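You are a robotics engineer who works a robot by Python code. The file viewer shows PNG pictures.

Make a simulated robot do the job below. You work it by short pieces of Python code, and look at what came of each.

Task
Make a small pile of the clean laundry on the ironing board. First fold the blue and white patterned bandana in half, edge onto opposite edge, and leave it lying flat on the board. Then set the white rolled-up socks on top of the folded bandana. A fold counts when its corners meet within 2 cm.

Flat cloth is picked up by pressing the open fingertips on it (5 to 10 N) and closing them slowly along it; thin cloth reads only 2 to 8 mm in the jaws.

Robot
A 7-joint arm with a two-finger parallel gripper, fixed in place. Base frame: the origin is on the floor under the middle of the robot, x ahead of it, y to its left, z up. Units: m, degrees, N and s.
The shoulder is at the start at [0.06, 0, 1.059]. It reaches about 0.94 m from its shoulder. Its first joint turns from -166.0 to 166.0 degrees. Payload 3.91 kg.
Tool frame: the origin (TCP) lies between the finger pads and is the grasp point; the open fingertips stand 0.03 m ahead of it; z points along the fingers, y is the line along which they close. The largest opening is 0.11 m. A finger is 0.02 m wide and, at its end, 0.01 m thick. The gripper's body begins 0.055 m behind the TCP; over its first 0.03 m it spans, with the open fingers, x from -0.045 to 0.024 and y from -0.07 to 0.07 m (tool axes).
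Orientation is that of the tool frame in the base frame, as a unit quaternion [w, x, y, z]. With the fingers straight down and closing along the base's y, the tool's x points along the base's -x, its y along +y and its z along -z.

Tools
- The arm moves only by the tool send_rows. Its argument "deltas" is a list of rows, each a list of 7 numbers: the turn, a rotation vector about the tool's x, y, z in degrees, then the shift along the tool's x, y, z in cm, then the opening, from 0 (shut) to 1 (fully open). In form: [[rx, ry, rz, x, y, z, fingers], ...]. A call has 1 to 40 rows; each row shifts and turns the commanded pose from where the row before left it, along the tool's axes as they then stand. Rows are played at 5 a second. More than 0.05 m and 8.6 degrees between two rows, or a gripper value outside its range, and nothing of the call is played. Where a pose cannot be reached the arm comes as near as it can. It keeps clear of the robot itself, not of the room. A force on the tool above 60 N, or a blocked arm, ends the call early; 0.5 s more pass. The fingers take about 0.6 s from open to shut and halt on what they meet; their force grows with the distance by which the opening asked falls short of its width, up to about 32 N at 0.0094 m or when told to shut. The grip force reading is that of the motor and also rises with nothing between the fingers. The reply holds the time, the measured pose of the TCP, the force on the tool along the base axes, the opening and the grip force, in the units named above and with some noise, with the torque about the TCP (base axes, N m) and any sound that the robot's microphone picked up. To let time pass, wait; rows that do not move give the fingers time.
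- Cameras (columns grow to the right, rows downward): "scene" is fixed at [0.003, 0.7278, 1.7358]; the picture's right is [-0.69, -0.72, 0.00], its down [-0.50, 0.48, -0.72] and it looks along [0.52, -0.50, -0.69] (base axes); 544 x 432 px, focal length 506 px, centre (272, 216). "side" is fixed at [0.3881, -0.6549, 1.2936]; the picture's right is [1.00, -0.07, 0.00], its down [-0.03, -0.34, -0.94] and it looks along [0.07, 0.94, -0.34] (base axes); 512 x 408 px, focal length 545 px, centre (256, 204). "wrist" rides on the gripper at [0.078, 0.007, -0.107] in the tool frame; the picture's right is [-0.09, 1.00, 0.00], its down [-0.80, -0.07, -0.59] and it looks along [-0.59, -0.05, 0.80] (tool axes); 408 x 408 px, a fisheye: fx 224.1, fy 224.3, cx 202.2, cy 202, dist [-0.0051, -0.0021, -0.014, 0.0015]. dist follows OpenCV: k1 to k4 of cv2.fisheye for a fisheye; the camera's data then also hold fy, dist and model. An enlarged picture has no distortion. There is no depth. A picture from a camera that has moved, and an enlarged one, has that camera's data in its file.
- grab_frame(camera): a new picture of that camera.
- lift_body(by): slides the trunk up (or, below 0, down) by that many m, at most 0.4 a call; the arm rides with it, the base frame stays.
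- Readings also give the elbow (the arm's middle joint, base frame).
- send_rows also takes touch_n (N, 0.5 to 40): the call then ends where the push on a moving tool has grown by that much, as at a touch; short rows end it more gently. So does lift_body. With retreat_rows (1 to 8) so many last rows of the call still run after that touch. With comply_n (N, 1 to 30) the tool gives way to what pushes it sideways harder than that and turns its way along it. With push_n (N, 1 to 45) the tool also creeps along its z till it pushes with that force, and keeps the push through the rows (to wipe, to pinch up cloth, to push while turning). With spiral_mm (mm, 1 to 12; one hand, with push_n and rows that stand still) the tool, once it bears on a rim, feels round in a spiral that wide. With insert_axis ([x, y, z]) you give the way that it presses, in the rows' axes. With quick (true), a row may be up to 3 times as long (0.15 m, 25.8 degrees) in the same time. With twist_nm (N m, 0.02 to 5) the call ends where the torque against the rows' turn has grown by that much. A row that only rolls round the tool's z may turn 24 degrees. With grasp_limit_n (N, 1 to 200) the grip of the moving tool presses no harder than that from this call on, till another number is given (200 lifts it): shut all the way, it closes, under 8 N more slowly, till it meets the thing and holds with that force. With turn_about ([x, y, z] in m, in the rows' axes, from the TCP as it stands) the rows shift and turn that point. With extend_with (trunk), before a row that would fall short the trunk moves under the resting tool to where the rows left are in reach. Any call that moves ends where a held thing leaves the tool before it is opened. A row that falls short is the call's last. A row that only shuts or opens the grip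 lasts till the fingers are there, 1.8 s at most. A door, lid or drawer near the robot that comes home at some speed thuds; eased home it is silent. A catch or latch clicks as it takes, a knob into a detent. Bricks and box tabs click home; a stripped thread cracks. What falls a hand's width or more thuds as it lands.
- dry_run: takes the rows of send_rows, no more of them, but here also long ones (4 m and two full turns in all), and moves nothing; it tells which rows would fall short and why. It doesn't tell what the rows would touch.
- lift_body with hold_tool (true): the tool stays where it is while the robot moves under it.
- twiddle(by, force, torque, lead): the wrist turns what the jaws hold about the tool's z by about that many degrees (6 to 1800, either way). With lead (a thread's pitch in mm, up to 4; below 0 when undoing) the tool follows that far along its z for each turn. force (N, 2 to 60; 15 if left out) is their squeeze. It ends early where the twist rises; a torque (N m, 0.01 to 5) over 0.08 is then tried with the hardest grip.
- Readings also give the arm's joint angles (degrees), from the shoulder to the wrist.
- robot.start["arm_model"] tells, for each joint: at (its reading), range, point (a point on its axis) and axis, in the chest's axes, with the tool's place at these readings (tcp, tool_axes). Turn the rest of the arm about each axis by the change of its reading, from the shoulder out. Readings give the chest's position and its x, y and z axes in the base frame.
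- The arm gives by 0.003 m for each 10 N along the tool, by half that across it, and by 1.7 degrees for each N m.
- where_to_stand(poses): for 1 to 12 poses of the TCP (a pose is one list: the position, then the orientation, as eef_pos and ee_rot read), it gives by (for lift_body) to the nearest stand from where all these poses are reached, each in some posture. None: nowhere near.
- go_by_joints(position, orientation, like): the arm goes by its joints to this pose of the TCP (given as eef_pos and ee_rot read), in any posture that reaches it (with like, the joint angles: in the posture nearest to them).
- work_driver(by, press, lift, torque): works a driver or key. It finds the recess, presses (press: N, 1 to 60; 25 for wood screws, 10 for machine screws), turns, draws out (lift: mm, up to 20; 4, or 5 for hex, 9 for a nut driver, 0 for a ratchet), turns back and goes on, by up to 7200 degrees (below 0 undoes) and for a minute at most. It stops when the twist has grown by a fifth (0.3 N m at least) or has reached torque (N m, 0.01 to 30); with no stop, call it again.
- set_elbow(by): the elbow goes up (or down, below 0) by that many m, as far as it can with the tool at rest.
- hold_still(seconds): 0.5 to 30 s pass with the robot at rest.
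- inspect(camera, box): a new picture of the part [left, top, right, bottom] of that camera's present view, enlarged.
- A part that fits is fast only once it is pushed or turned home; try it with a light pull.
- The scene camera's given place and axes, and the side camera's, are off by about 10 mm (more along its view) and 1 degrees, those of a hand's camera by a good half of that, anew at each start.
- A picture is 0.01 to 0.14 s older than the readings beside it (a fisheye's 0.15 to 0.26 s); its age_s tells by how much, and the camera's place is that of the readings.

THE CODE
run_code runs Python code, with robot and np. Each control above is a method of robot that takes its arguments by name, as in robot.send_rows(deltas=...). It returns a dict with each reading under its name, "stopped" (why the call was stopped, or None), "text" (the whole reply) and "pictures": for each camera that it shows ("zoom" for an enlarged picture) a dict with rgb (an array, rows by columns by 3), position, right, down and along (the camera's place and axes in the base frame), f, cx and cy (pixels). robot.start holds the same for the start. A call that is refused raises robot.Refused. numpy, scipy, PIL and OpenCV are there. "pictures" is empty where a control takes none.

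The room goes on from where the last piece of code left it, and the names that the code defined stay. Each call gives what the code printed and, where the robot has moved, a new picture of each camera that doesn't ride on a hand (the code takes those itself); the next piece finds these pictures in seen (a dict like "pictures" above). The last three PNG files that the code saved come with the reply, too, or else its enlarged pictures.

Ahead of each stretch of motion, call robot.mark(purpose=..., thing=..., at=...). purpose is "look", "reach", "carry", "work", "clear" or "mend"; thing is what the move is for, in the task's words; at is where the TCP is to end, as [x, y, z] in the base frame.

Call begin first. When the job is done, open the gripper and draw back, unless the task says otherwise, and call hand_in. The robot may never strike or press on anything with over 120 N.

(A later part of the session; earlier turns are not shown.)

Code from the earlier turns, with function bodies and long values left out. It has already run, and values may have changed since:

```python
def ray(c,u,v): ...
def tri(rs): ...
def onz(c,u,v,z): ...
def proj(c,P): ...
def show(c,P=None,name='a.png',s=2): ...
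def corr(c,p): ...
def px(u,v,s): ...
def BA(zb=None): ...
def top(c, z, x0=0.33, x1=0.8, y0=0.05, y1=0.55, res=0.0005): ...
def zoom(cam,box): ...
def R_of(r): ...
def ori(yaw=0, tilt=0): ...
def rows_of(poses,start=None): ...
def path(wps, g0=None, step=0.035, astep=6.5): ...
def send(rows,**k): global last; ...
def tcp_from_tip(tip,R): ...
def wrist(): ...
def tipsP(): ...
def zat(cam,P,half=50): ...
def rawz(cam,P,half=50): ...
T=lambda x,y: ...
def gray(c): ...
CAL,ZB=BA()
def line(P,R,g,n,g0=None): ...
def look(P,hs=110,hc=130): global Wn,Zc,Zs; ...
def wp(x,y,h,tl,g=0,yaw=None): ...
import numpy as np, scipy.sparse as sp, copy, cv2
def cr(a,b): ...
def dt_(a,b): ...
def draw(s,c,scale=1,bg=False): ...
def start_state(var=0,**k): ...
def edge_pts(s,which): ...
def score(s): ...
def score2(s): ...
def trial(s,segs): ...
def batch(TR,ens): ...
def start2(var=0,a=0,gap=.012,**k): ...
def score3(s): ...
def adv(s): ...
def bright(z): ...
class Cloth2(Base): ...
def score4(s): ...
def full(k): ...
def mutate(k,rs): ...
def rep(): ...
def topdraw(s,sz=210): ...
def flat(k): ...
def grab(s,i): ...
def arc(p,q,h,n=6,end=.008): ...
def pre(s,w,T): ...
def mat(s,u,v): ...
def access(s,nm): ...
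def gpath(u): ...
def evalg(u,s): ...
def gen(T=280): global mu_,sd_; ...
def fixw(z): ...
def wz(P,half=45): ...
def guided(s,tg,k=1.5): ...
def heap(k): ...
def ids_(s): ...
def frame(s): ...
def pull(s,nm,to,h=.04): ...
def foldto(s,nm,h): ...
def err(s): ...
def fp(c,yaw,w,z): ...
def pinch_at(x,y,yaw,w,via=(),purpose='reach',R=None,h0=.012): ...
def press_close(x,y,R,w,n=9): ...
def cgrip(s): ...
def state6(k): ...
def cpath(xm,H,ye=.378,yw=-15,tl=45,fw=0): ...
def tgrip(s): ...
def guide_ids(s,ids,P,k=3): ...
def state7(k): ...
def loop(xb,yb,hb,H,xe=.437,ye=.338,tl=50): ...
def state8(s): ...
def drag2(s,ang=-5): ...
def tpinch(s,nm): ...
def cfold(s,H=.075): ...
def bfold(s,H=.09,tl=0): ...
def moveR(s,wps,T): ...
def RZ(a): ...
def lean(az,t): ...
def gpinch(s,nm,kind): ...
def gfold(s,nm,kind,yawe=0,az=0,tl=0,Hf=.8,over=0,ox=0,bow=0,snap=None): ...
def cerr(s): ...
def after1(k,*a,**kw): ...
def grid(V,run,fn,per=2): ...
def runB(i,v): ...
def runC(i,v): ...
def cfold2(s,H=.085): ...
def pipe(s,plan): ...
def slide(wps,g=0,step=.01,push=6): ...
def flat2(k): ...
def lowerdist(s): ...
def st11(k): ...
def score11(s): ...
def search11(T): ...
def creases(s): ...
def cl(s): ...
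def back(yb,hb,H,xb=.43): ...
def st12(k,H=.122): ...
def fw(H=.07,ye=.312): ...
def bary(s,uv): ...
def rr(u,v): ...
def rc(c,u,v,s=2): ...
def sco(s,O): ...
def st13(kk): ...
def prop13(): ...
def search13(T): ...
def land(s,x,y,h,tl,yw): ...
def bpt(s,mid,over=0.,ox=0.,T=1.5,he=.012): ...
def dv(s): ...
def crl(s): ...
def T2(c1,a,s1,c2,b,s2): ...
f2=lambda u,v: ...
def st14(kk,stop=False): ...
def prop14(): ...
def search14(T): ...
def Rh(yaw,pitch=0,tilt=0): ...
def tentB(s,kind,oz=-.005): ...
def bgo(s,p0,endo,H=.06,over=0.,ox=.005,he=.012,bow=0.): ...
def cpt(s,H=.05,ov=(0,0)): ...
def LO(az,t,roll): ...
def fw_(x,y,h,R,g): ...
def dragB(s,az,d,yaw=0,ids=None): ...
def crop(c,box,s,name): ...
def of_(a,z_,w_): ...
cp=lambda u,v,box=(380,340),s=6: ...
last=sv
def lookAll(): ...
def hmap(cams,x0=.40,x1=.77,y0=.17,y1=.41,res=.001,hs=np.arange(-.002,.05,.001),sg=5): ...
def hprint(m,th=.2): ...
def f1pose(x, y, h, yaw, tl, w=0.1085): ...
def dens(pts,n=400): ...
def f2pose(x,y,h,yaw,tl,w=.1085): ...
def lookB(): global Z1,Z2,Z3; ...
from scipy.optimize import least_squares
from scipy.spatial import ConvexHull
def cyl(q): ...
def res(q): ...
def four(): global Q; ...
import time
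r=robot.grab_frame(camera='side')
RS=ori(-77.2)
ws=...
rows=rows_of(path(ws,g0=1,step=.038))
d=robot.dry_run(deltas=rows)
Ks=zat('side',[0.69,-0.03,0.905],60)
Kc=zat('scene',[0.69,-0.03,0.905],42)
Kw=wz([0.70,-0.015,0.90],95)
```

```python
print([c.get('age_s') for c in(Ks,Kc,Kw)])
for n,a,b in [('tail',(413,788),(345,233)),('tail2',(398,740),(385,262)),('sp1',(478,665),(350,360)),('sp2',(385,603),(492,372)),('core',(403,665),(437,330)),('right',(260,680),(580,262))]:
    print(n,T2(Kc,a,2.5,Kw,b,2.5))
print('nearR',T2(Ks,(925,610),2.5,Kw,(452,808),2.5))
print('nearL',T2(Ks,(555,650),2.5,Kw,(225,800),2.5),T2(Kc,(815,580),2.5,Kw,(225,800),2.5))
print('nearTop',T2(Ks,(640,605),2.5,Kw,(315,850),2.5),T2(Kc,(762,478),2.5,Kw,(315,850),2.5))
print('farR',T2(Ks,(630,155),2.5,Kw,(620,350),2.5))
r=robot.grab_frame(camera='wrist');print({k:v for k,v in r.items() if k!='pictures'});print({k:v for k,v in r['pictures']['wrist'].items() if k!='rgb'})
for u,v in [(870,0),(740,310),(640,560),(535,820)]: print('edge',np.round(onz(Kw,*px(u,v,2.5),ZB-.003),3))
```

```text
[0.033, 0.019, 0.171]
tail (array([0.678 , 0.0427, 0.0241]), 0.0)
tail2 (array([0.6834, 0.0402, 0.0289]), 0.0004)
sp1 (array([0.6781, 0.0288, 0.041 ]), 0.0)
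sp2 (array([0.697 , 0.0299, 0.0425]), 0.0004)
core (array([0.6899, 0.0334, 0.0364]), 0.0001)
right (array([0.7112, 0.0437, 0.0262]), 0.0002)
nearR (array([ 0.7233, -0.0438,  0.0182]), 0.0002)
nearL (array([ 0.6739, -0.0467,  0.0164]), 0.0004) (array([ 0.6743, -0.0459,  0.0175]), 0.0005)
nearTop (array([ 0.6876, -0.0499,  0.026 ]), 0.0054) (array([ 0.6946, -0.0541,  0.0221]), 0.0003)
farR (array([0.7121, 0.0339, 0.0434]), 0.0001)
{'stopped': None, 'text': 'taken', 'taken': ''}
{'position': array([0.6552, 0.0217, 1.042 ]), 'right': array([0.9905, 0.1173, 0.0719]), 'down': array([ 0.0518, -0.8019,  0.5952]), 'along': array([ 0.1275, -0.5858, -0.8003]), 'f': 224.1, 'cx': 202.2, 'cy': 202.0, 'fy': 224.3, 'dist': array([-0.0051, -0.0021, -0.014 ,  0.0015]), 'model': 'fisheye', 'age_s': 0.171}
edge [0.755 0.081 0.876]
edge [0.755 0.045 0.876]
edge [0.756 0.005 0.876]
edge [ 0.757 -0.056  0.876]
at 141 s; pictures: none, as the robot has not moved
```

```python
robot.mark(purpose="mend",thing="white rolled-up socks",at=[0.6654,-0.0475,0.977])
send([[0,0,0,0,0,-d,.85] for d in(.6,.7,.8,1,1.2,1.1,.6)])
def lookK():
    global Ks,Kc,Kw
    Ks=zat('side',[0.68,-0.03,0.91],65);show(bright(Ks),np.array(tipsP()),'a.png',2.5)
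    Kc=zat('scene',[0.68,-0.03,0.91],45);show(bright(Kc),np.array(tipsP()),'b.png',2.5)
    Kw=wrist();show(Kw,None,'c.png',3)
print(last['text']);lookK()
```

```text
{'stopped': None, 'clock': 142.5, 'eef_pos': [0.6676, -0.0477, 0.9789], 'ee_rot': [0.001, 0.623, 0.782, 0.001], 'force': [0.3, -0.1, 0.7], 'wrist_torque': [-0.03, 0.0, -0.01], 'grip_width': 0.0921, 'finger_force': 0.0}
clock: 142.5
eef_pos: [0.6676, -0.0477, 0.9789]
ee_rot: [0.001, 0.623, 0.782, 0.001]
force: [0.3, -0.1, 0.7]
wrist_torque: [-0.03, 0.0, -0.01]
grip_width: 0.0921
finger_force: 0.0
joint angles: [-6.9, 43.2, -18.9, 76.5, 14.4, 62.4, 63.2]
elbow: [0.3464, 0.0185, 1.3115]
joints allow a turn about the tool's z of: [130.0, -270.0]
trunk travel left (down, up): [-0.504, 0.106]
chest position: [-0.0001, 0.0012, 1.0601]
chest axes: [[1.0, -0.0003, -0.0002], [0.0003, 1.0, -0.0001], [0.0002, 0.0001, 1.0]]
at 142 s; pictures: scene, side, a.png, b.png, c.png
```

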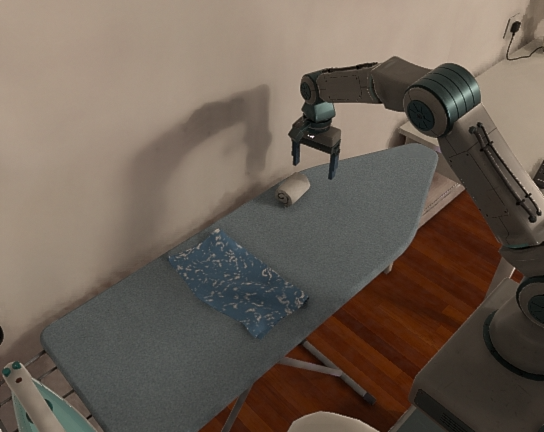

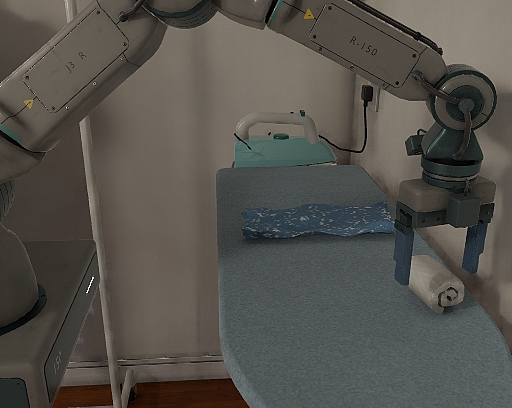

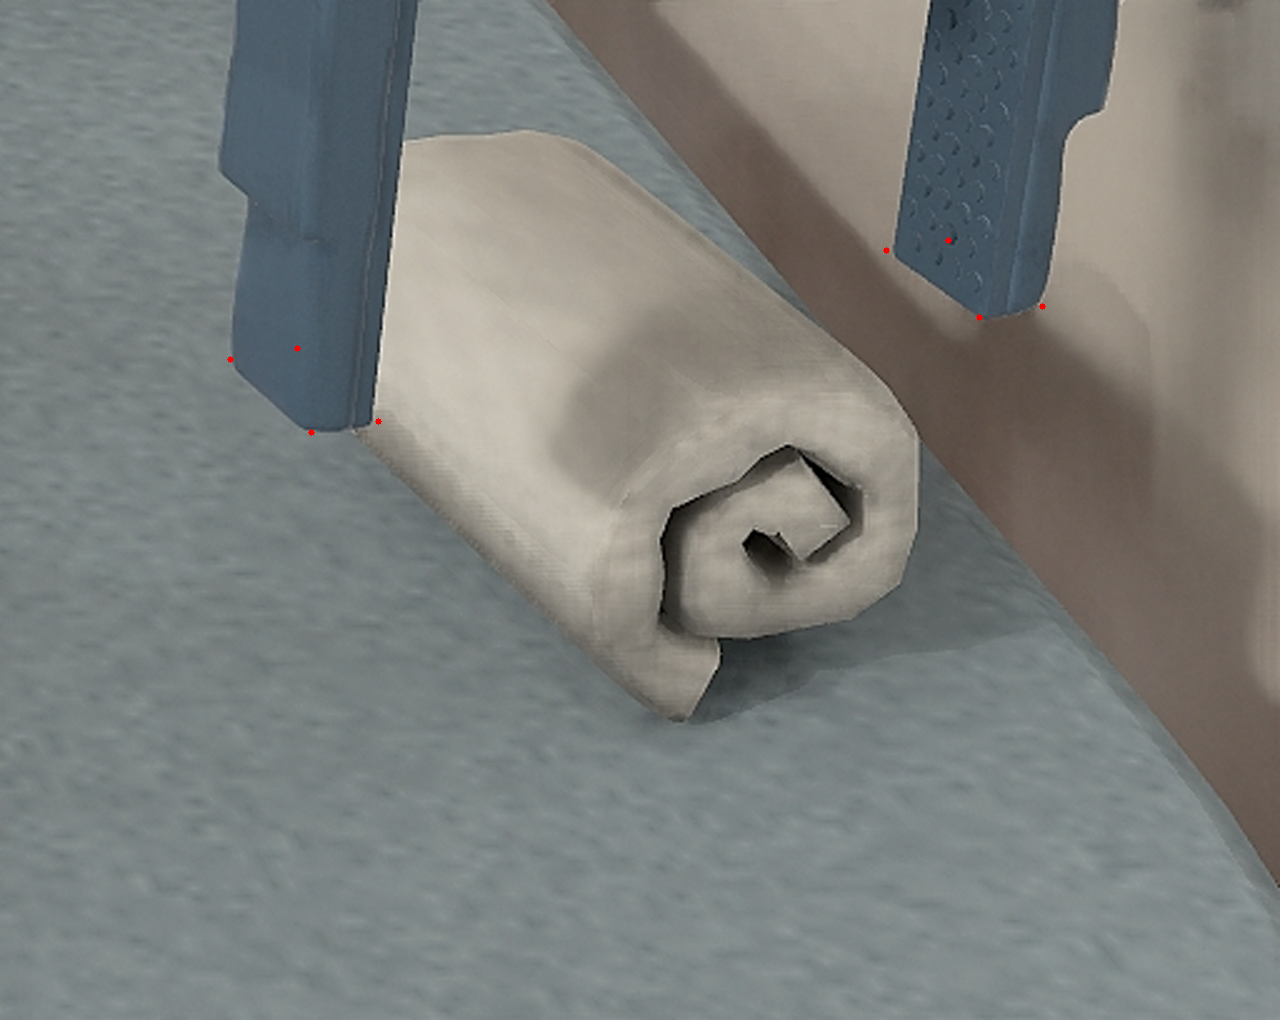

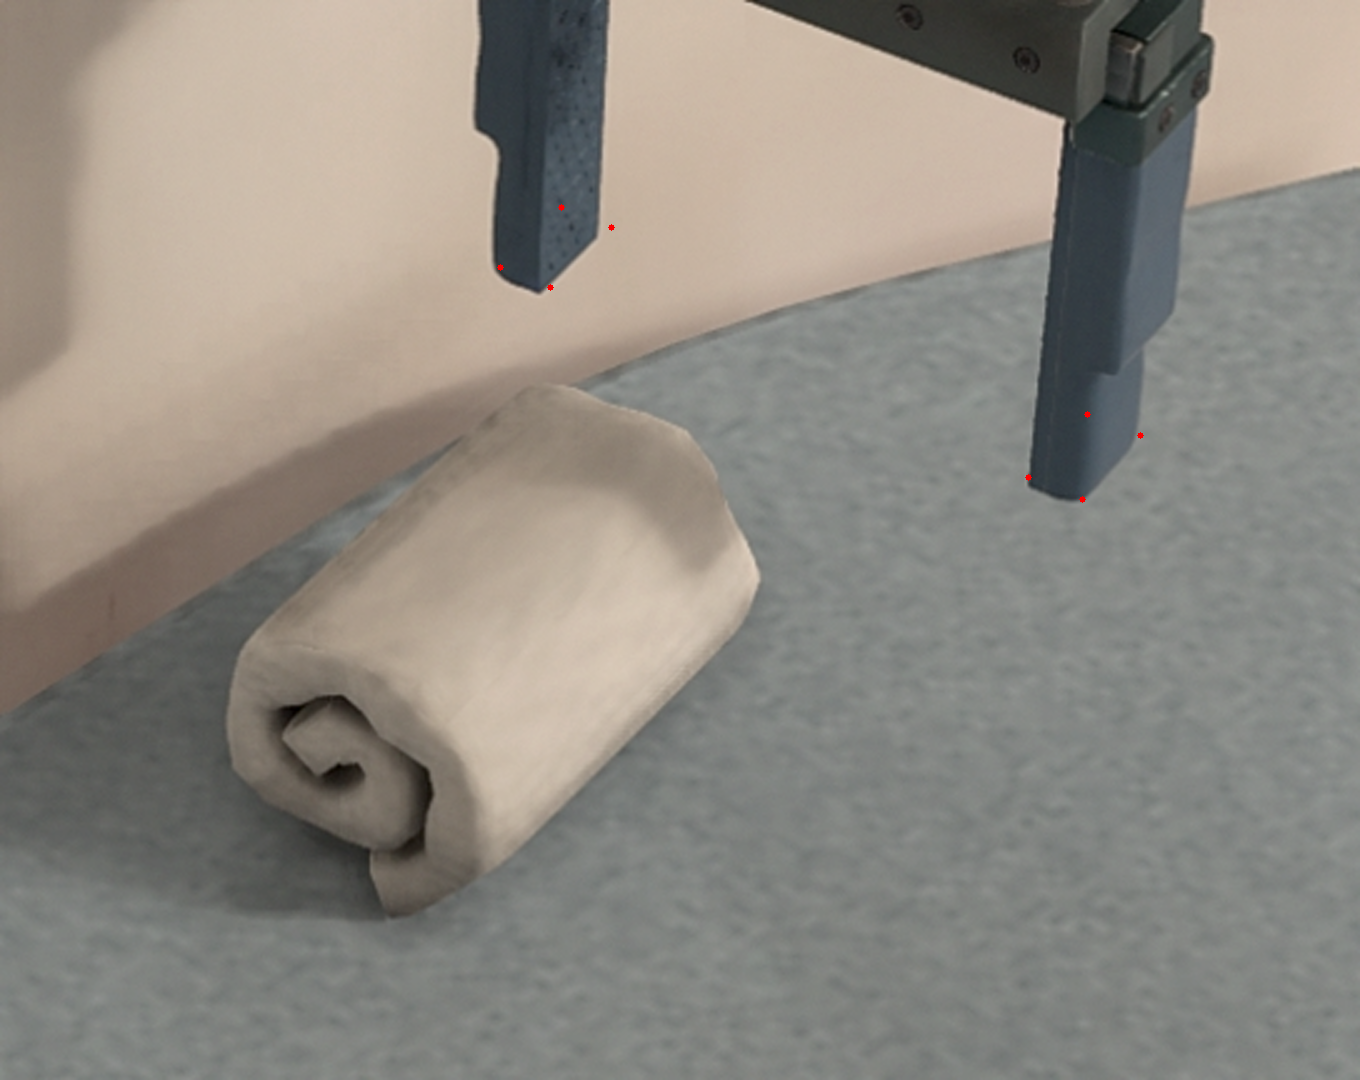

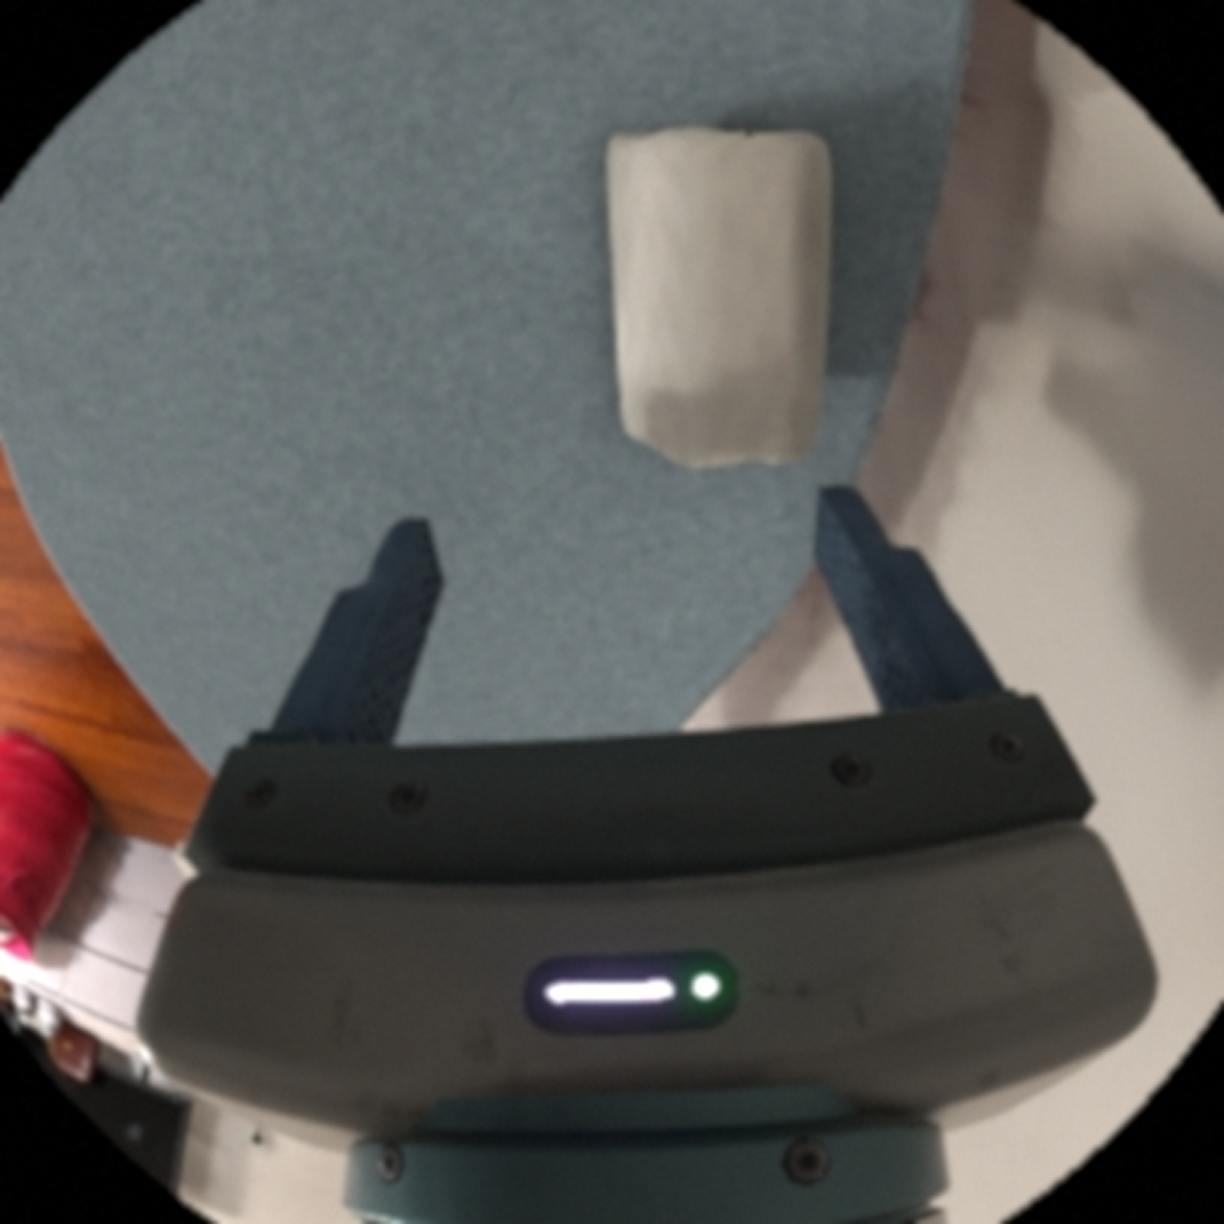

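```python
os_=np.array([px(*a,2.5) for a in [(360,435),(480,550),(600,662),(680,720),(850,620),(900,586),(918,520),(918,435),(885,382),(740,265),(578,142),(527,130),(405,142)]])
oc_=np.array([px(*a,2.5) for a in [(228,720),(245,645),(400,500),(530,386),(565,386),(682,428),(712,468),(760,577),(742,625),(620,750),(490,873),(392,916),(235,770)]])
ow_=np.array([px(*a,3) for a in [(610,140),(612,280),(624,428),(690,467),(800,460),(822,400),(830,270),(828,145),(760,131),(690,127)]])
def res(q):
    P=cyl(q);r=[]
    for c,o,k in((Ks,os_,1),(Kc,oc_,1.3),(Kw,ow_,2)):
        E=ConvexHull(proj(c,P)).equations;r+=list(k*(o@E[:,:2].T+E[:,2]).max(1))
    return np.array(r)
f=least_squares(res,[.69,0.0,12,.08,.029,.027,10],x_scale=[.01,.01,5,.01,.005,.005,10]);print(f.x,np.abs(f.fun).max());P=cyl(f.x);print(P.min(0),P.max(0))
show(Ks,P,'a.png',2);show(Kc,P,'b.png',2);show(Kw,P,'c.png',2.5)
SX,SY,SYAW=f.x[:3];RS=ori(SYAW-90)
ws=[(np.array([SX,SY,0.976]),RS,.95),(np.array([SX,SY,0.917]),RS,.95)]
print(robot.dry_run(deltas=rows_of(path(ws,g0=.85,step=.025)))['text'])
```

```text
[ 0.687   0.0083 11.5282  0.0817  0.0281  0.027  40.0067] 5.751373519593017
[ 0.6518 -0.0373  0.8781] [0.7223 0.0539 0.9329]
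every row is in reach
at 142 s; pictures: scene, side, a.png, b.png, c.png
```

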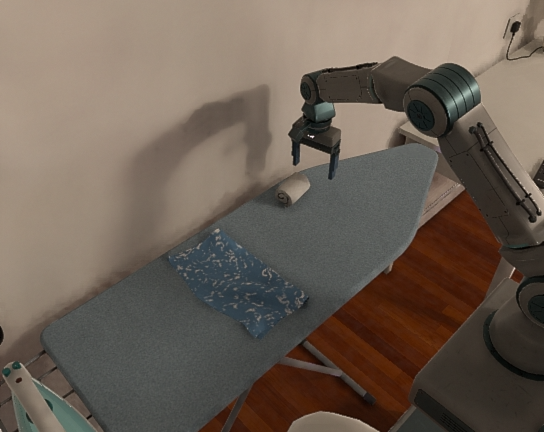

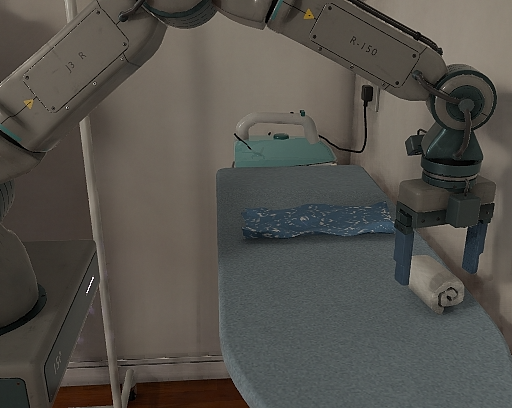

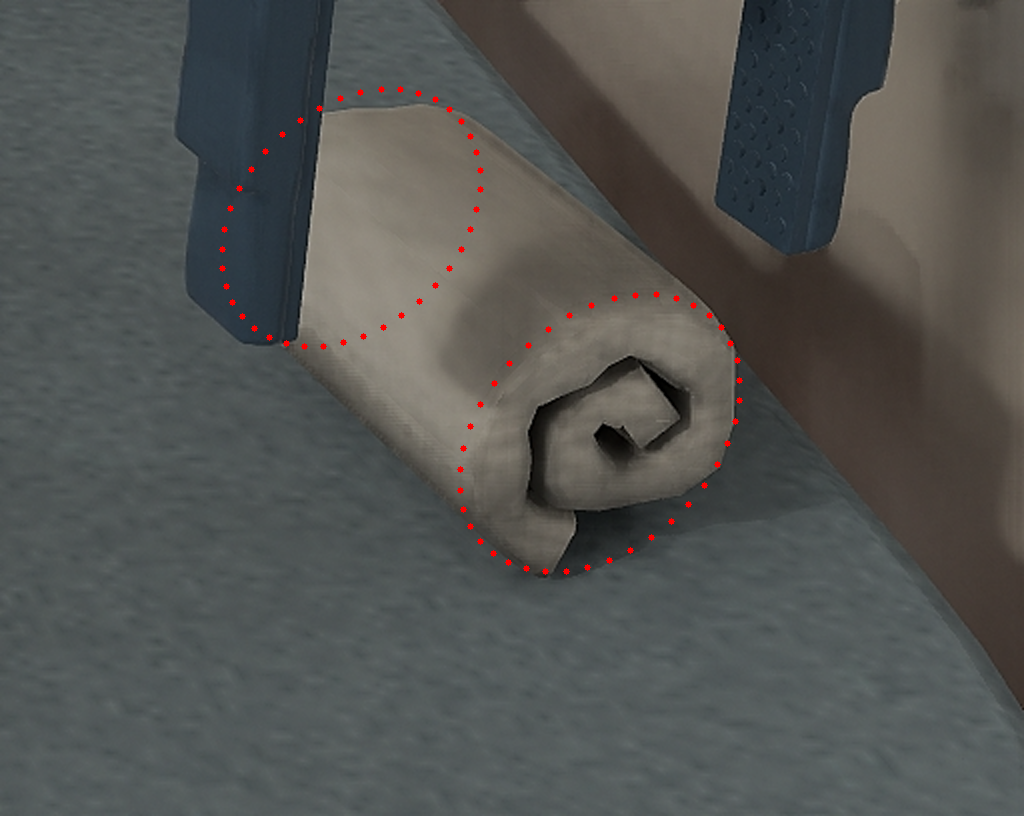

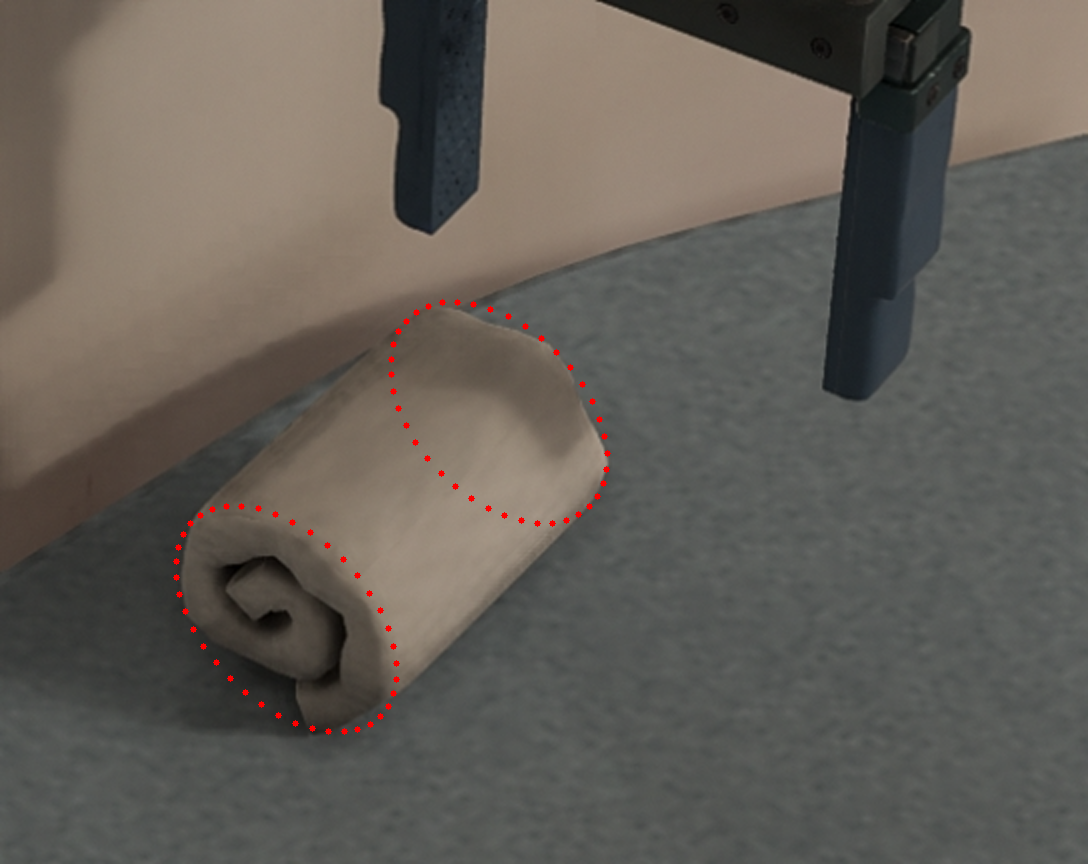

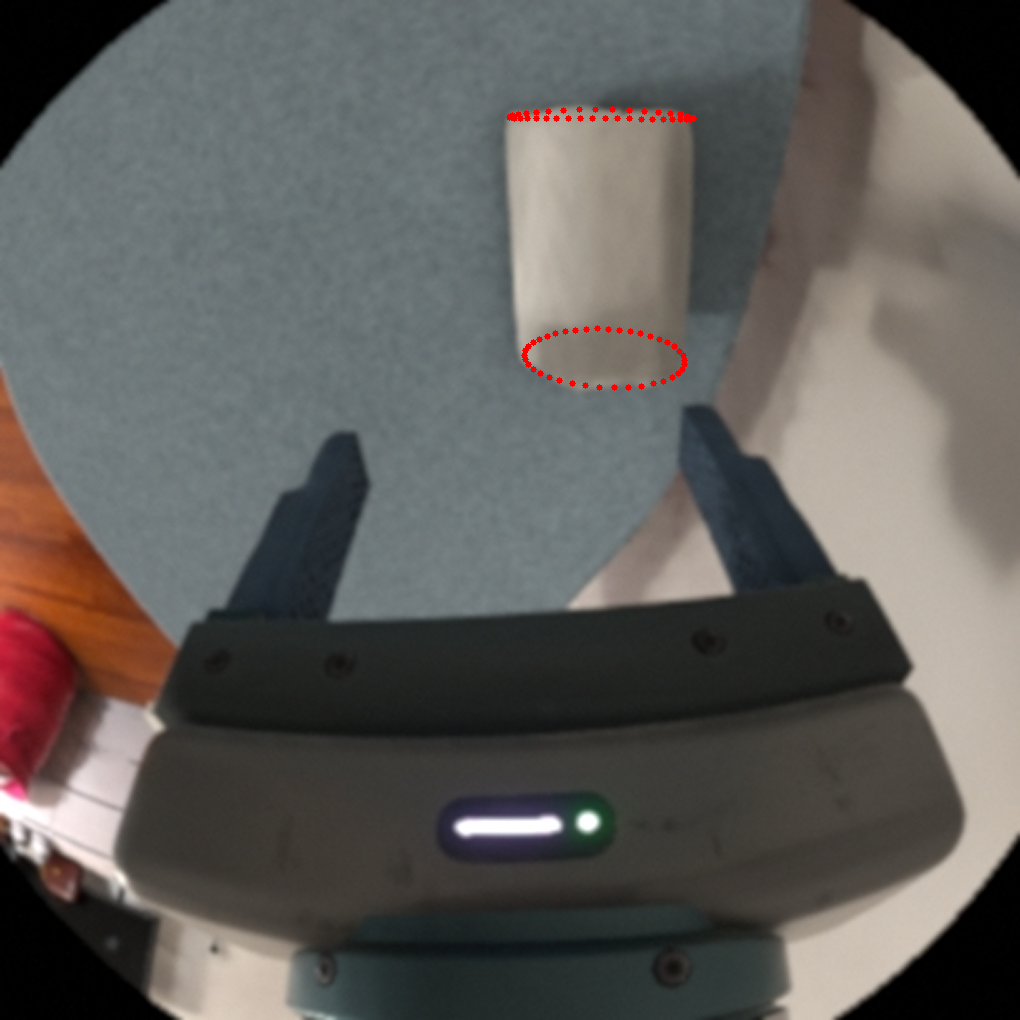

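```python
robot.mark(purpose="reach",thing="white rolled-up socks",at=[float(SX),float(SY),0.917])
send(rows_of(path([(np.array([SX-.001,SY-.012,0.976]),RS,.88),(np.array([SX,SY,0.962]),RS,.88)],g0=.85,step=.025)))
W=wrist();uv=proj(W,P);m=np.zeros(W['rgb'].shape[:2],np.uint8);cv2.fillConvexPoly(m,cv2.convexHull(uv.astype(np.int32)),1)
a=W['rgb'].astype(int);frac=((a[...,0]-a[...,2]>3)&(m>0)).sum()/m.sum();print('outline filled',frac)
if frac>.88:
    send(rows_of(line([SX,SY,0.917],RS,.88,4)),touch_n=4)
lookK()
```

```text
{'stopped': None, 'clock': 143.8, 'eef_pos': [0.6869, 0.0095, 0.9628], 'ee_rot': [0.003, 0.631, 0.776, -0.001], 'force': [-0.8, 0.3, 1.1], 'wrist_torque': [-0.01, -0.03, -0.01], 'grip_width': 0.0954, 'finger_force': 0.0}
outline filled 0.9407783417935702
{'stopped': None, 'clock': 146.1, 'eef_pos': [0.6874, 0.0063, 0.9152], 'ee_rot': [-0.002, 0.635, 0.773, 0.001], 'force': [0.1, 1.0, 0.8], 'wrist_torque': [0.01, -0.01, 0.04], 'grip_width': 0.0954, 'finger_force': 0.0}
at 146 s; pictures: scene, side, a.png, b.png, c.png
```

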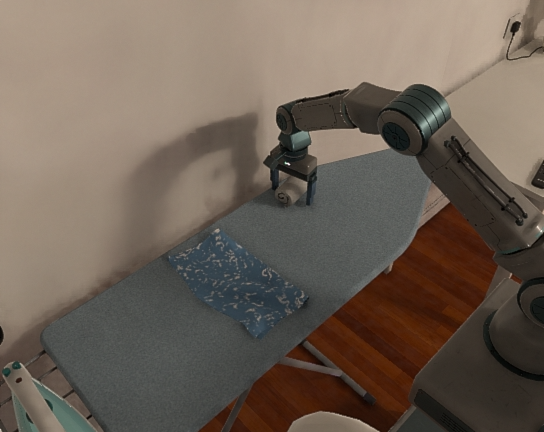

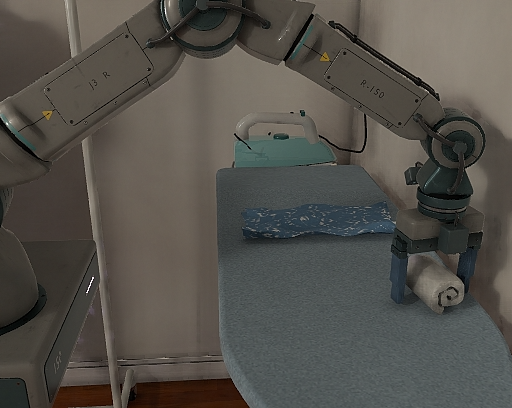

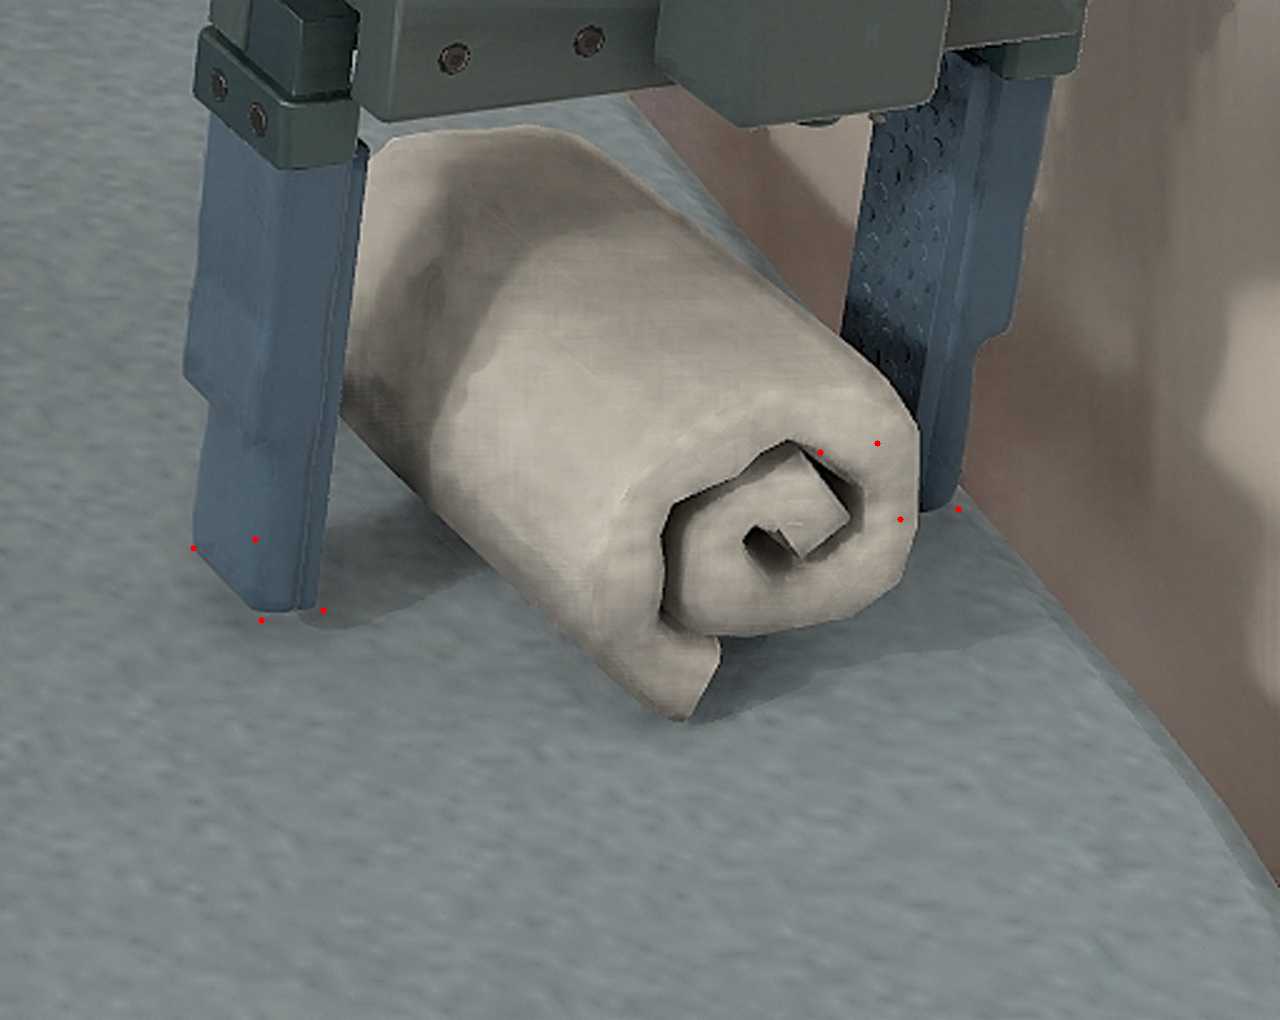

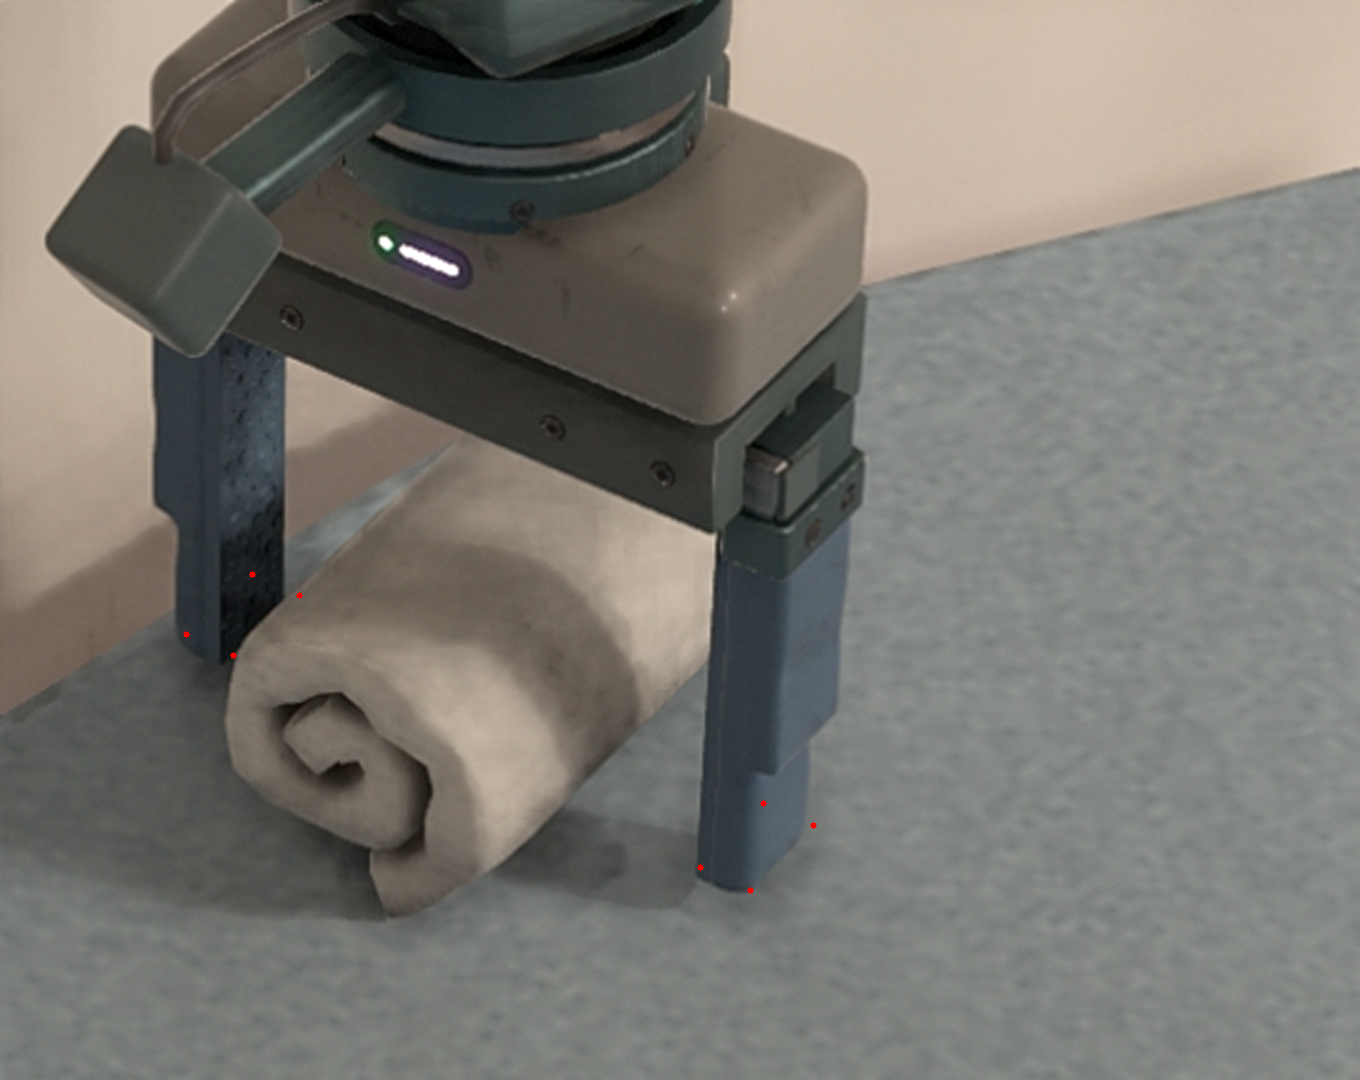

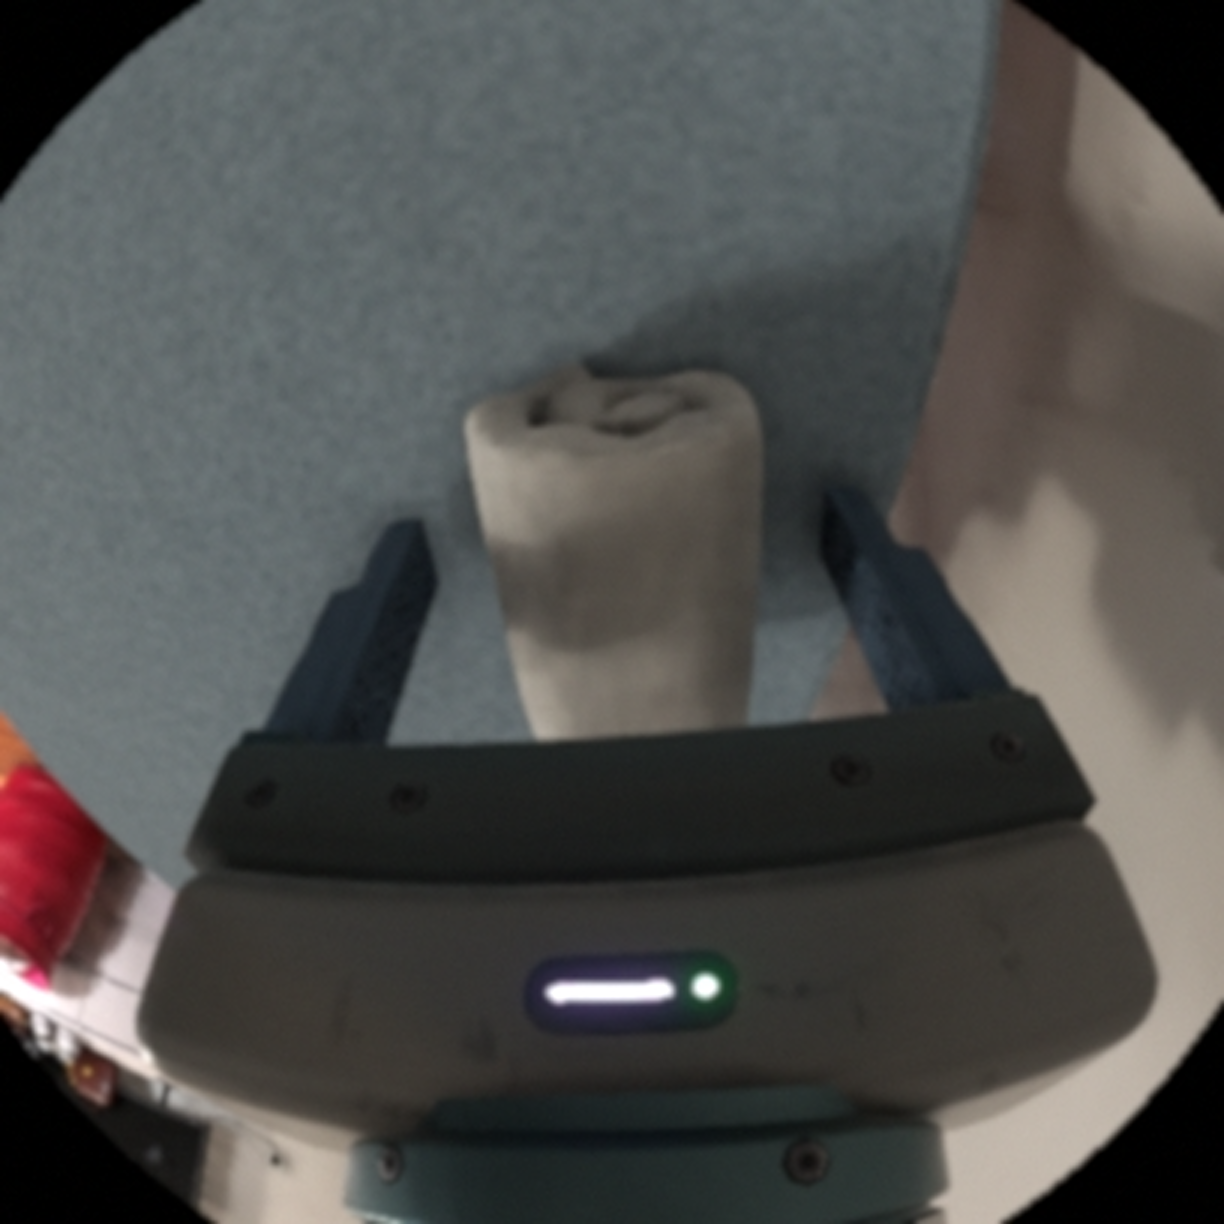

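```python
send([[0,0,0,0,0,0,0]],grasp_limit_n=10)
print(last['text']);lookK()
```

```text
{'stopped': None, 'clock': 148.6, 'eef_pos': [0.687, 0.0068, 0.9154], 'ee_rot': [-0.002, 0.635, 0.773, -0.001], 'force': [-0.6, -0.3, 0.3], 'wrist_torque': [0.0, 0.03, -0.01], 'grip_width': 0.0645, 'finger_force': 3.9}
clock: 148.6
eef_pos: [0.687, 0.0068, 0.9154]
ee_rot: [-0.002, 0.635, 0.773, -0.001]
force: [-0.6, -0.3, 0.3]
mean force: [0.0, -0.16, 0.09]
wrist_torque: [0.0, 0.03, -0.01]
grip_width: 0.0645
finger_force: 3.9
joint angles: [-10.7, 50.5, -17.6, 73.5, 16.1, 58.7, 69.5]
elbow: [0.372, 0.0494, 1.2732]
joints allow a turn about the tool's z of: [120.0, -280.0]
trunk travel left (down, up): [-0.504, 0.106]
chest position: [-0.0002, 0.0012, 1.0601]
chest axes: [[1.0, 0.0, -0.0001], [0.0, 1.0, -0.0001], [0.0001, 0.0001, 1.0]]
at 149 s; pictures: scene, side, a.png, b.png, c.png
```

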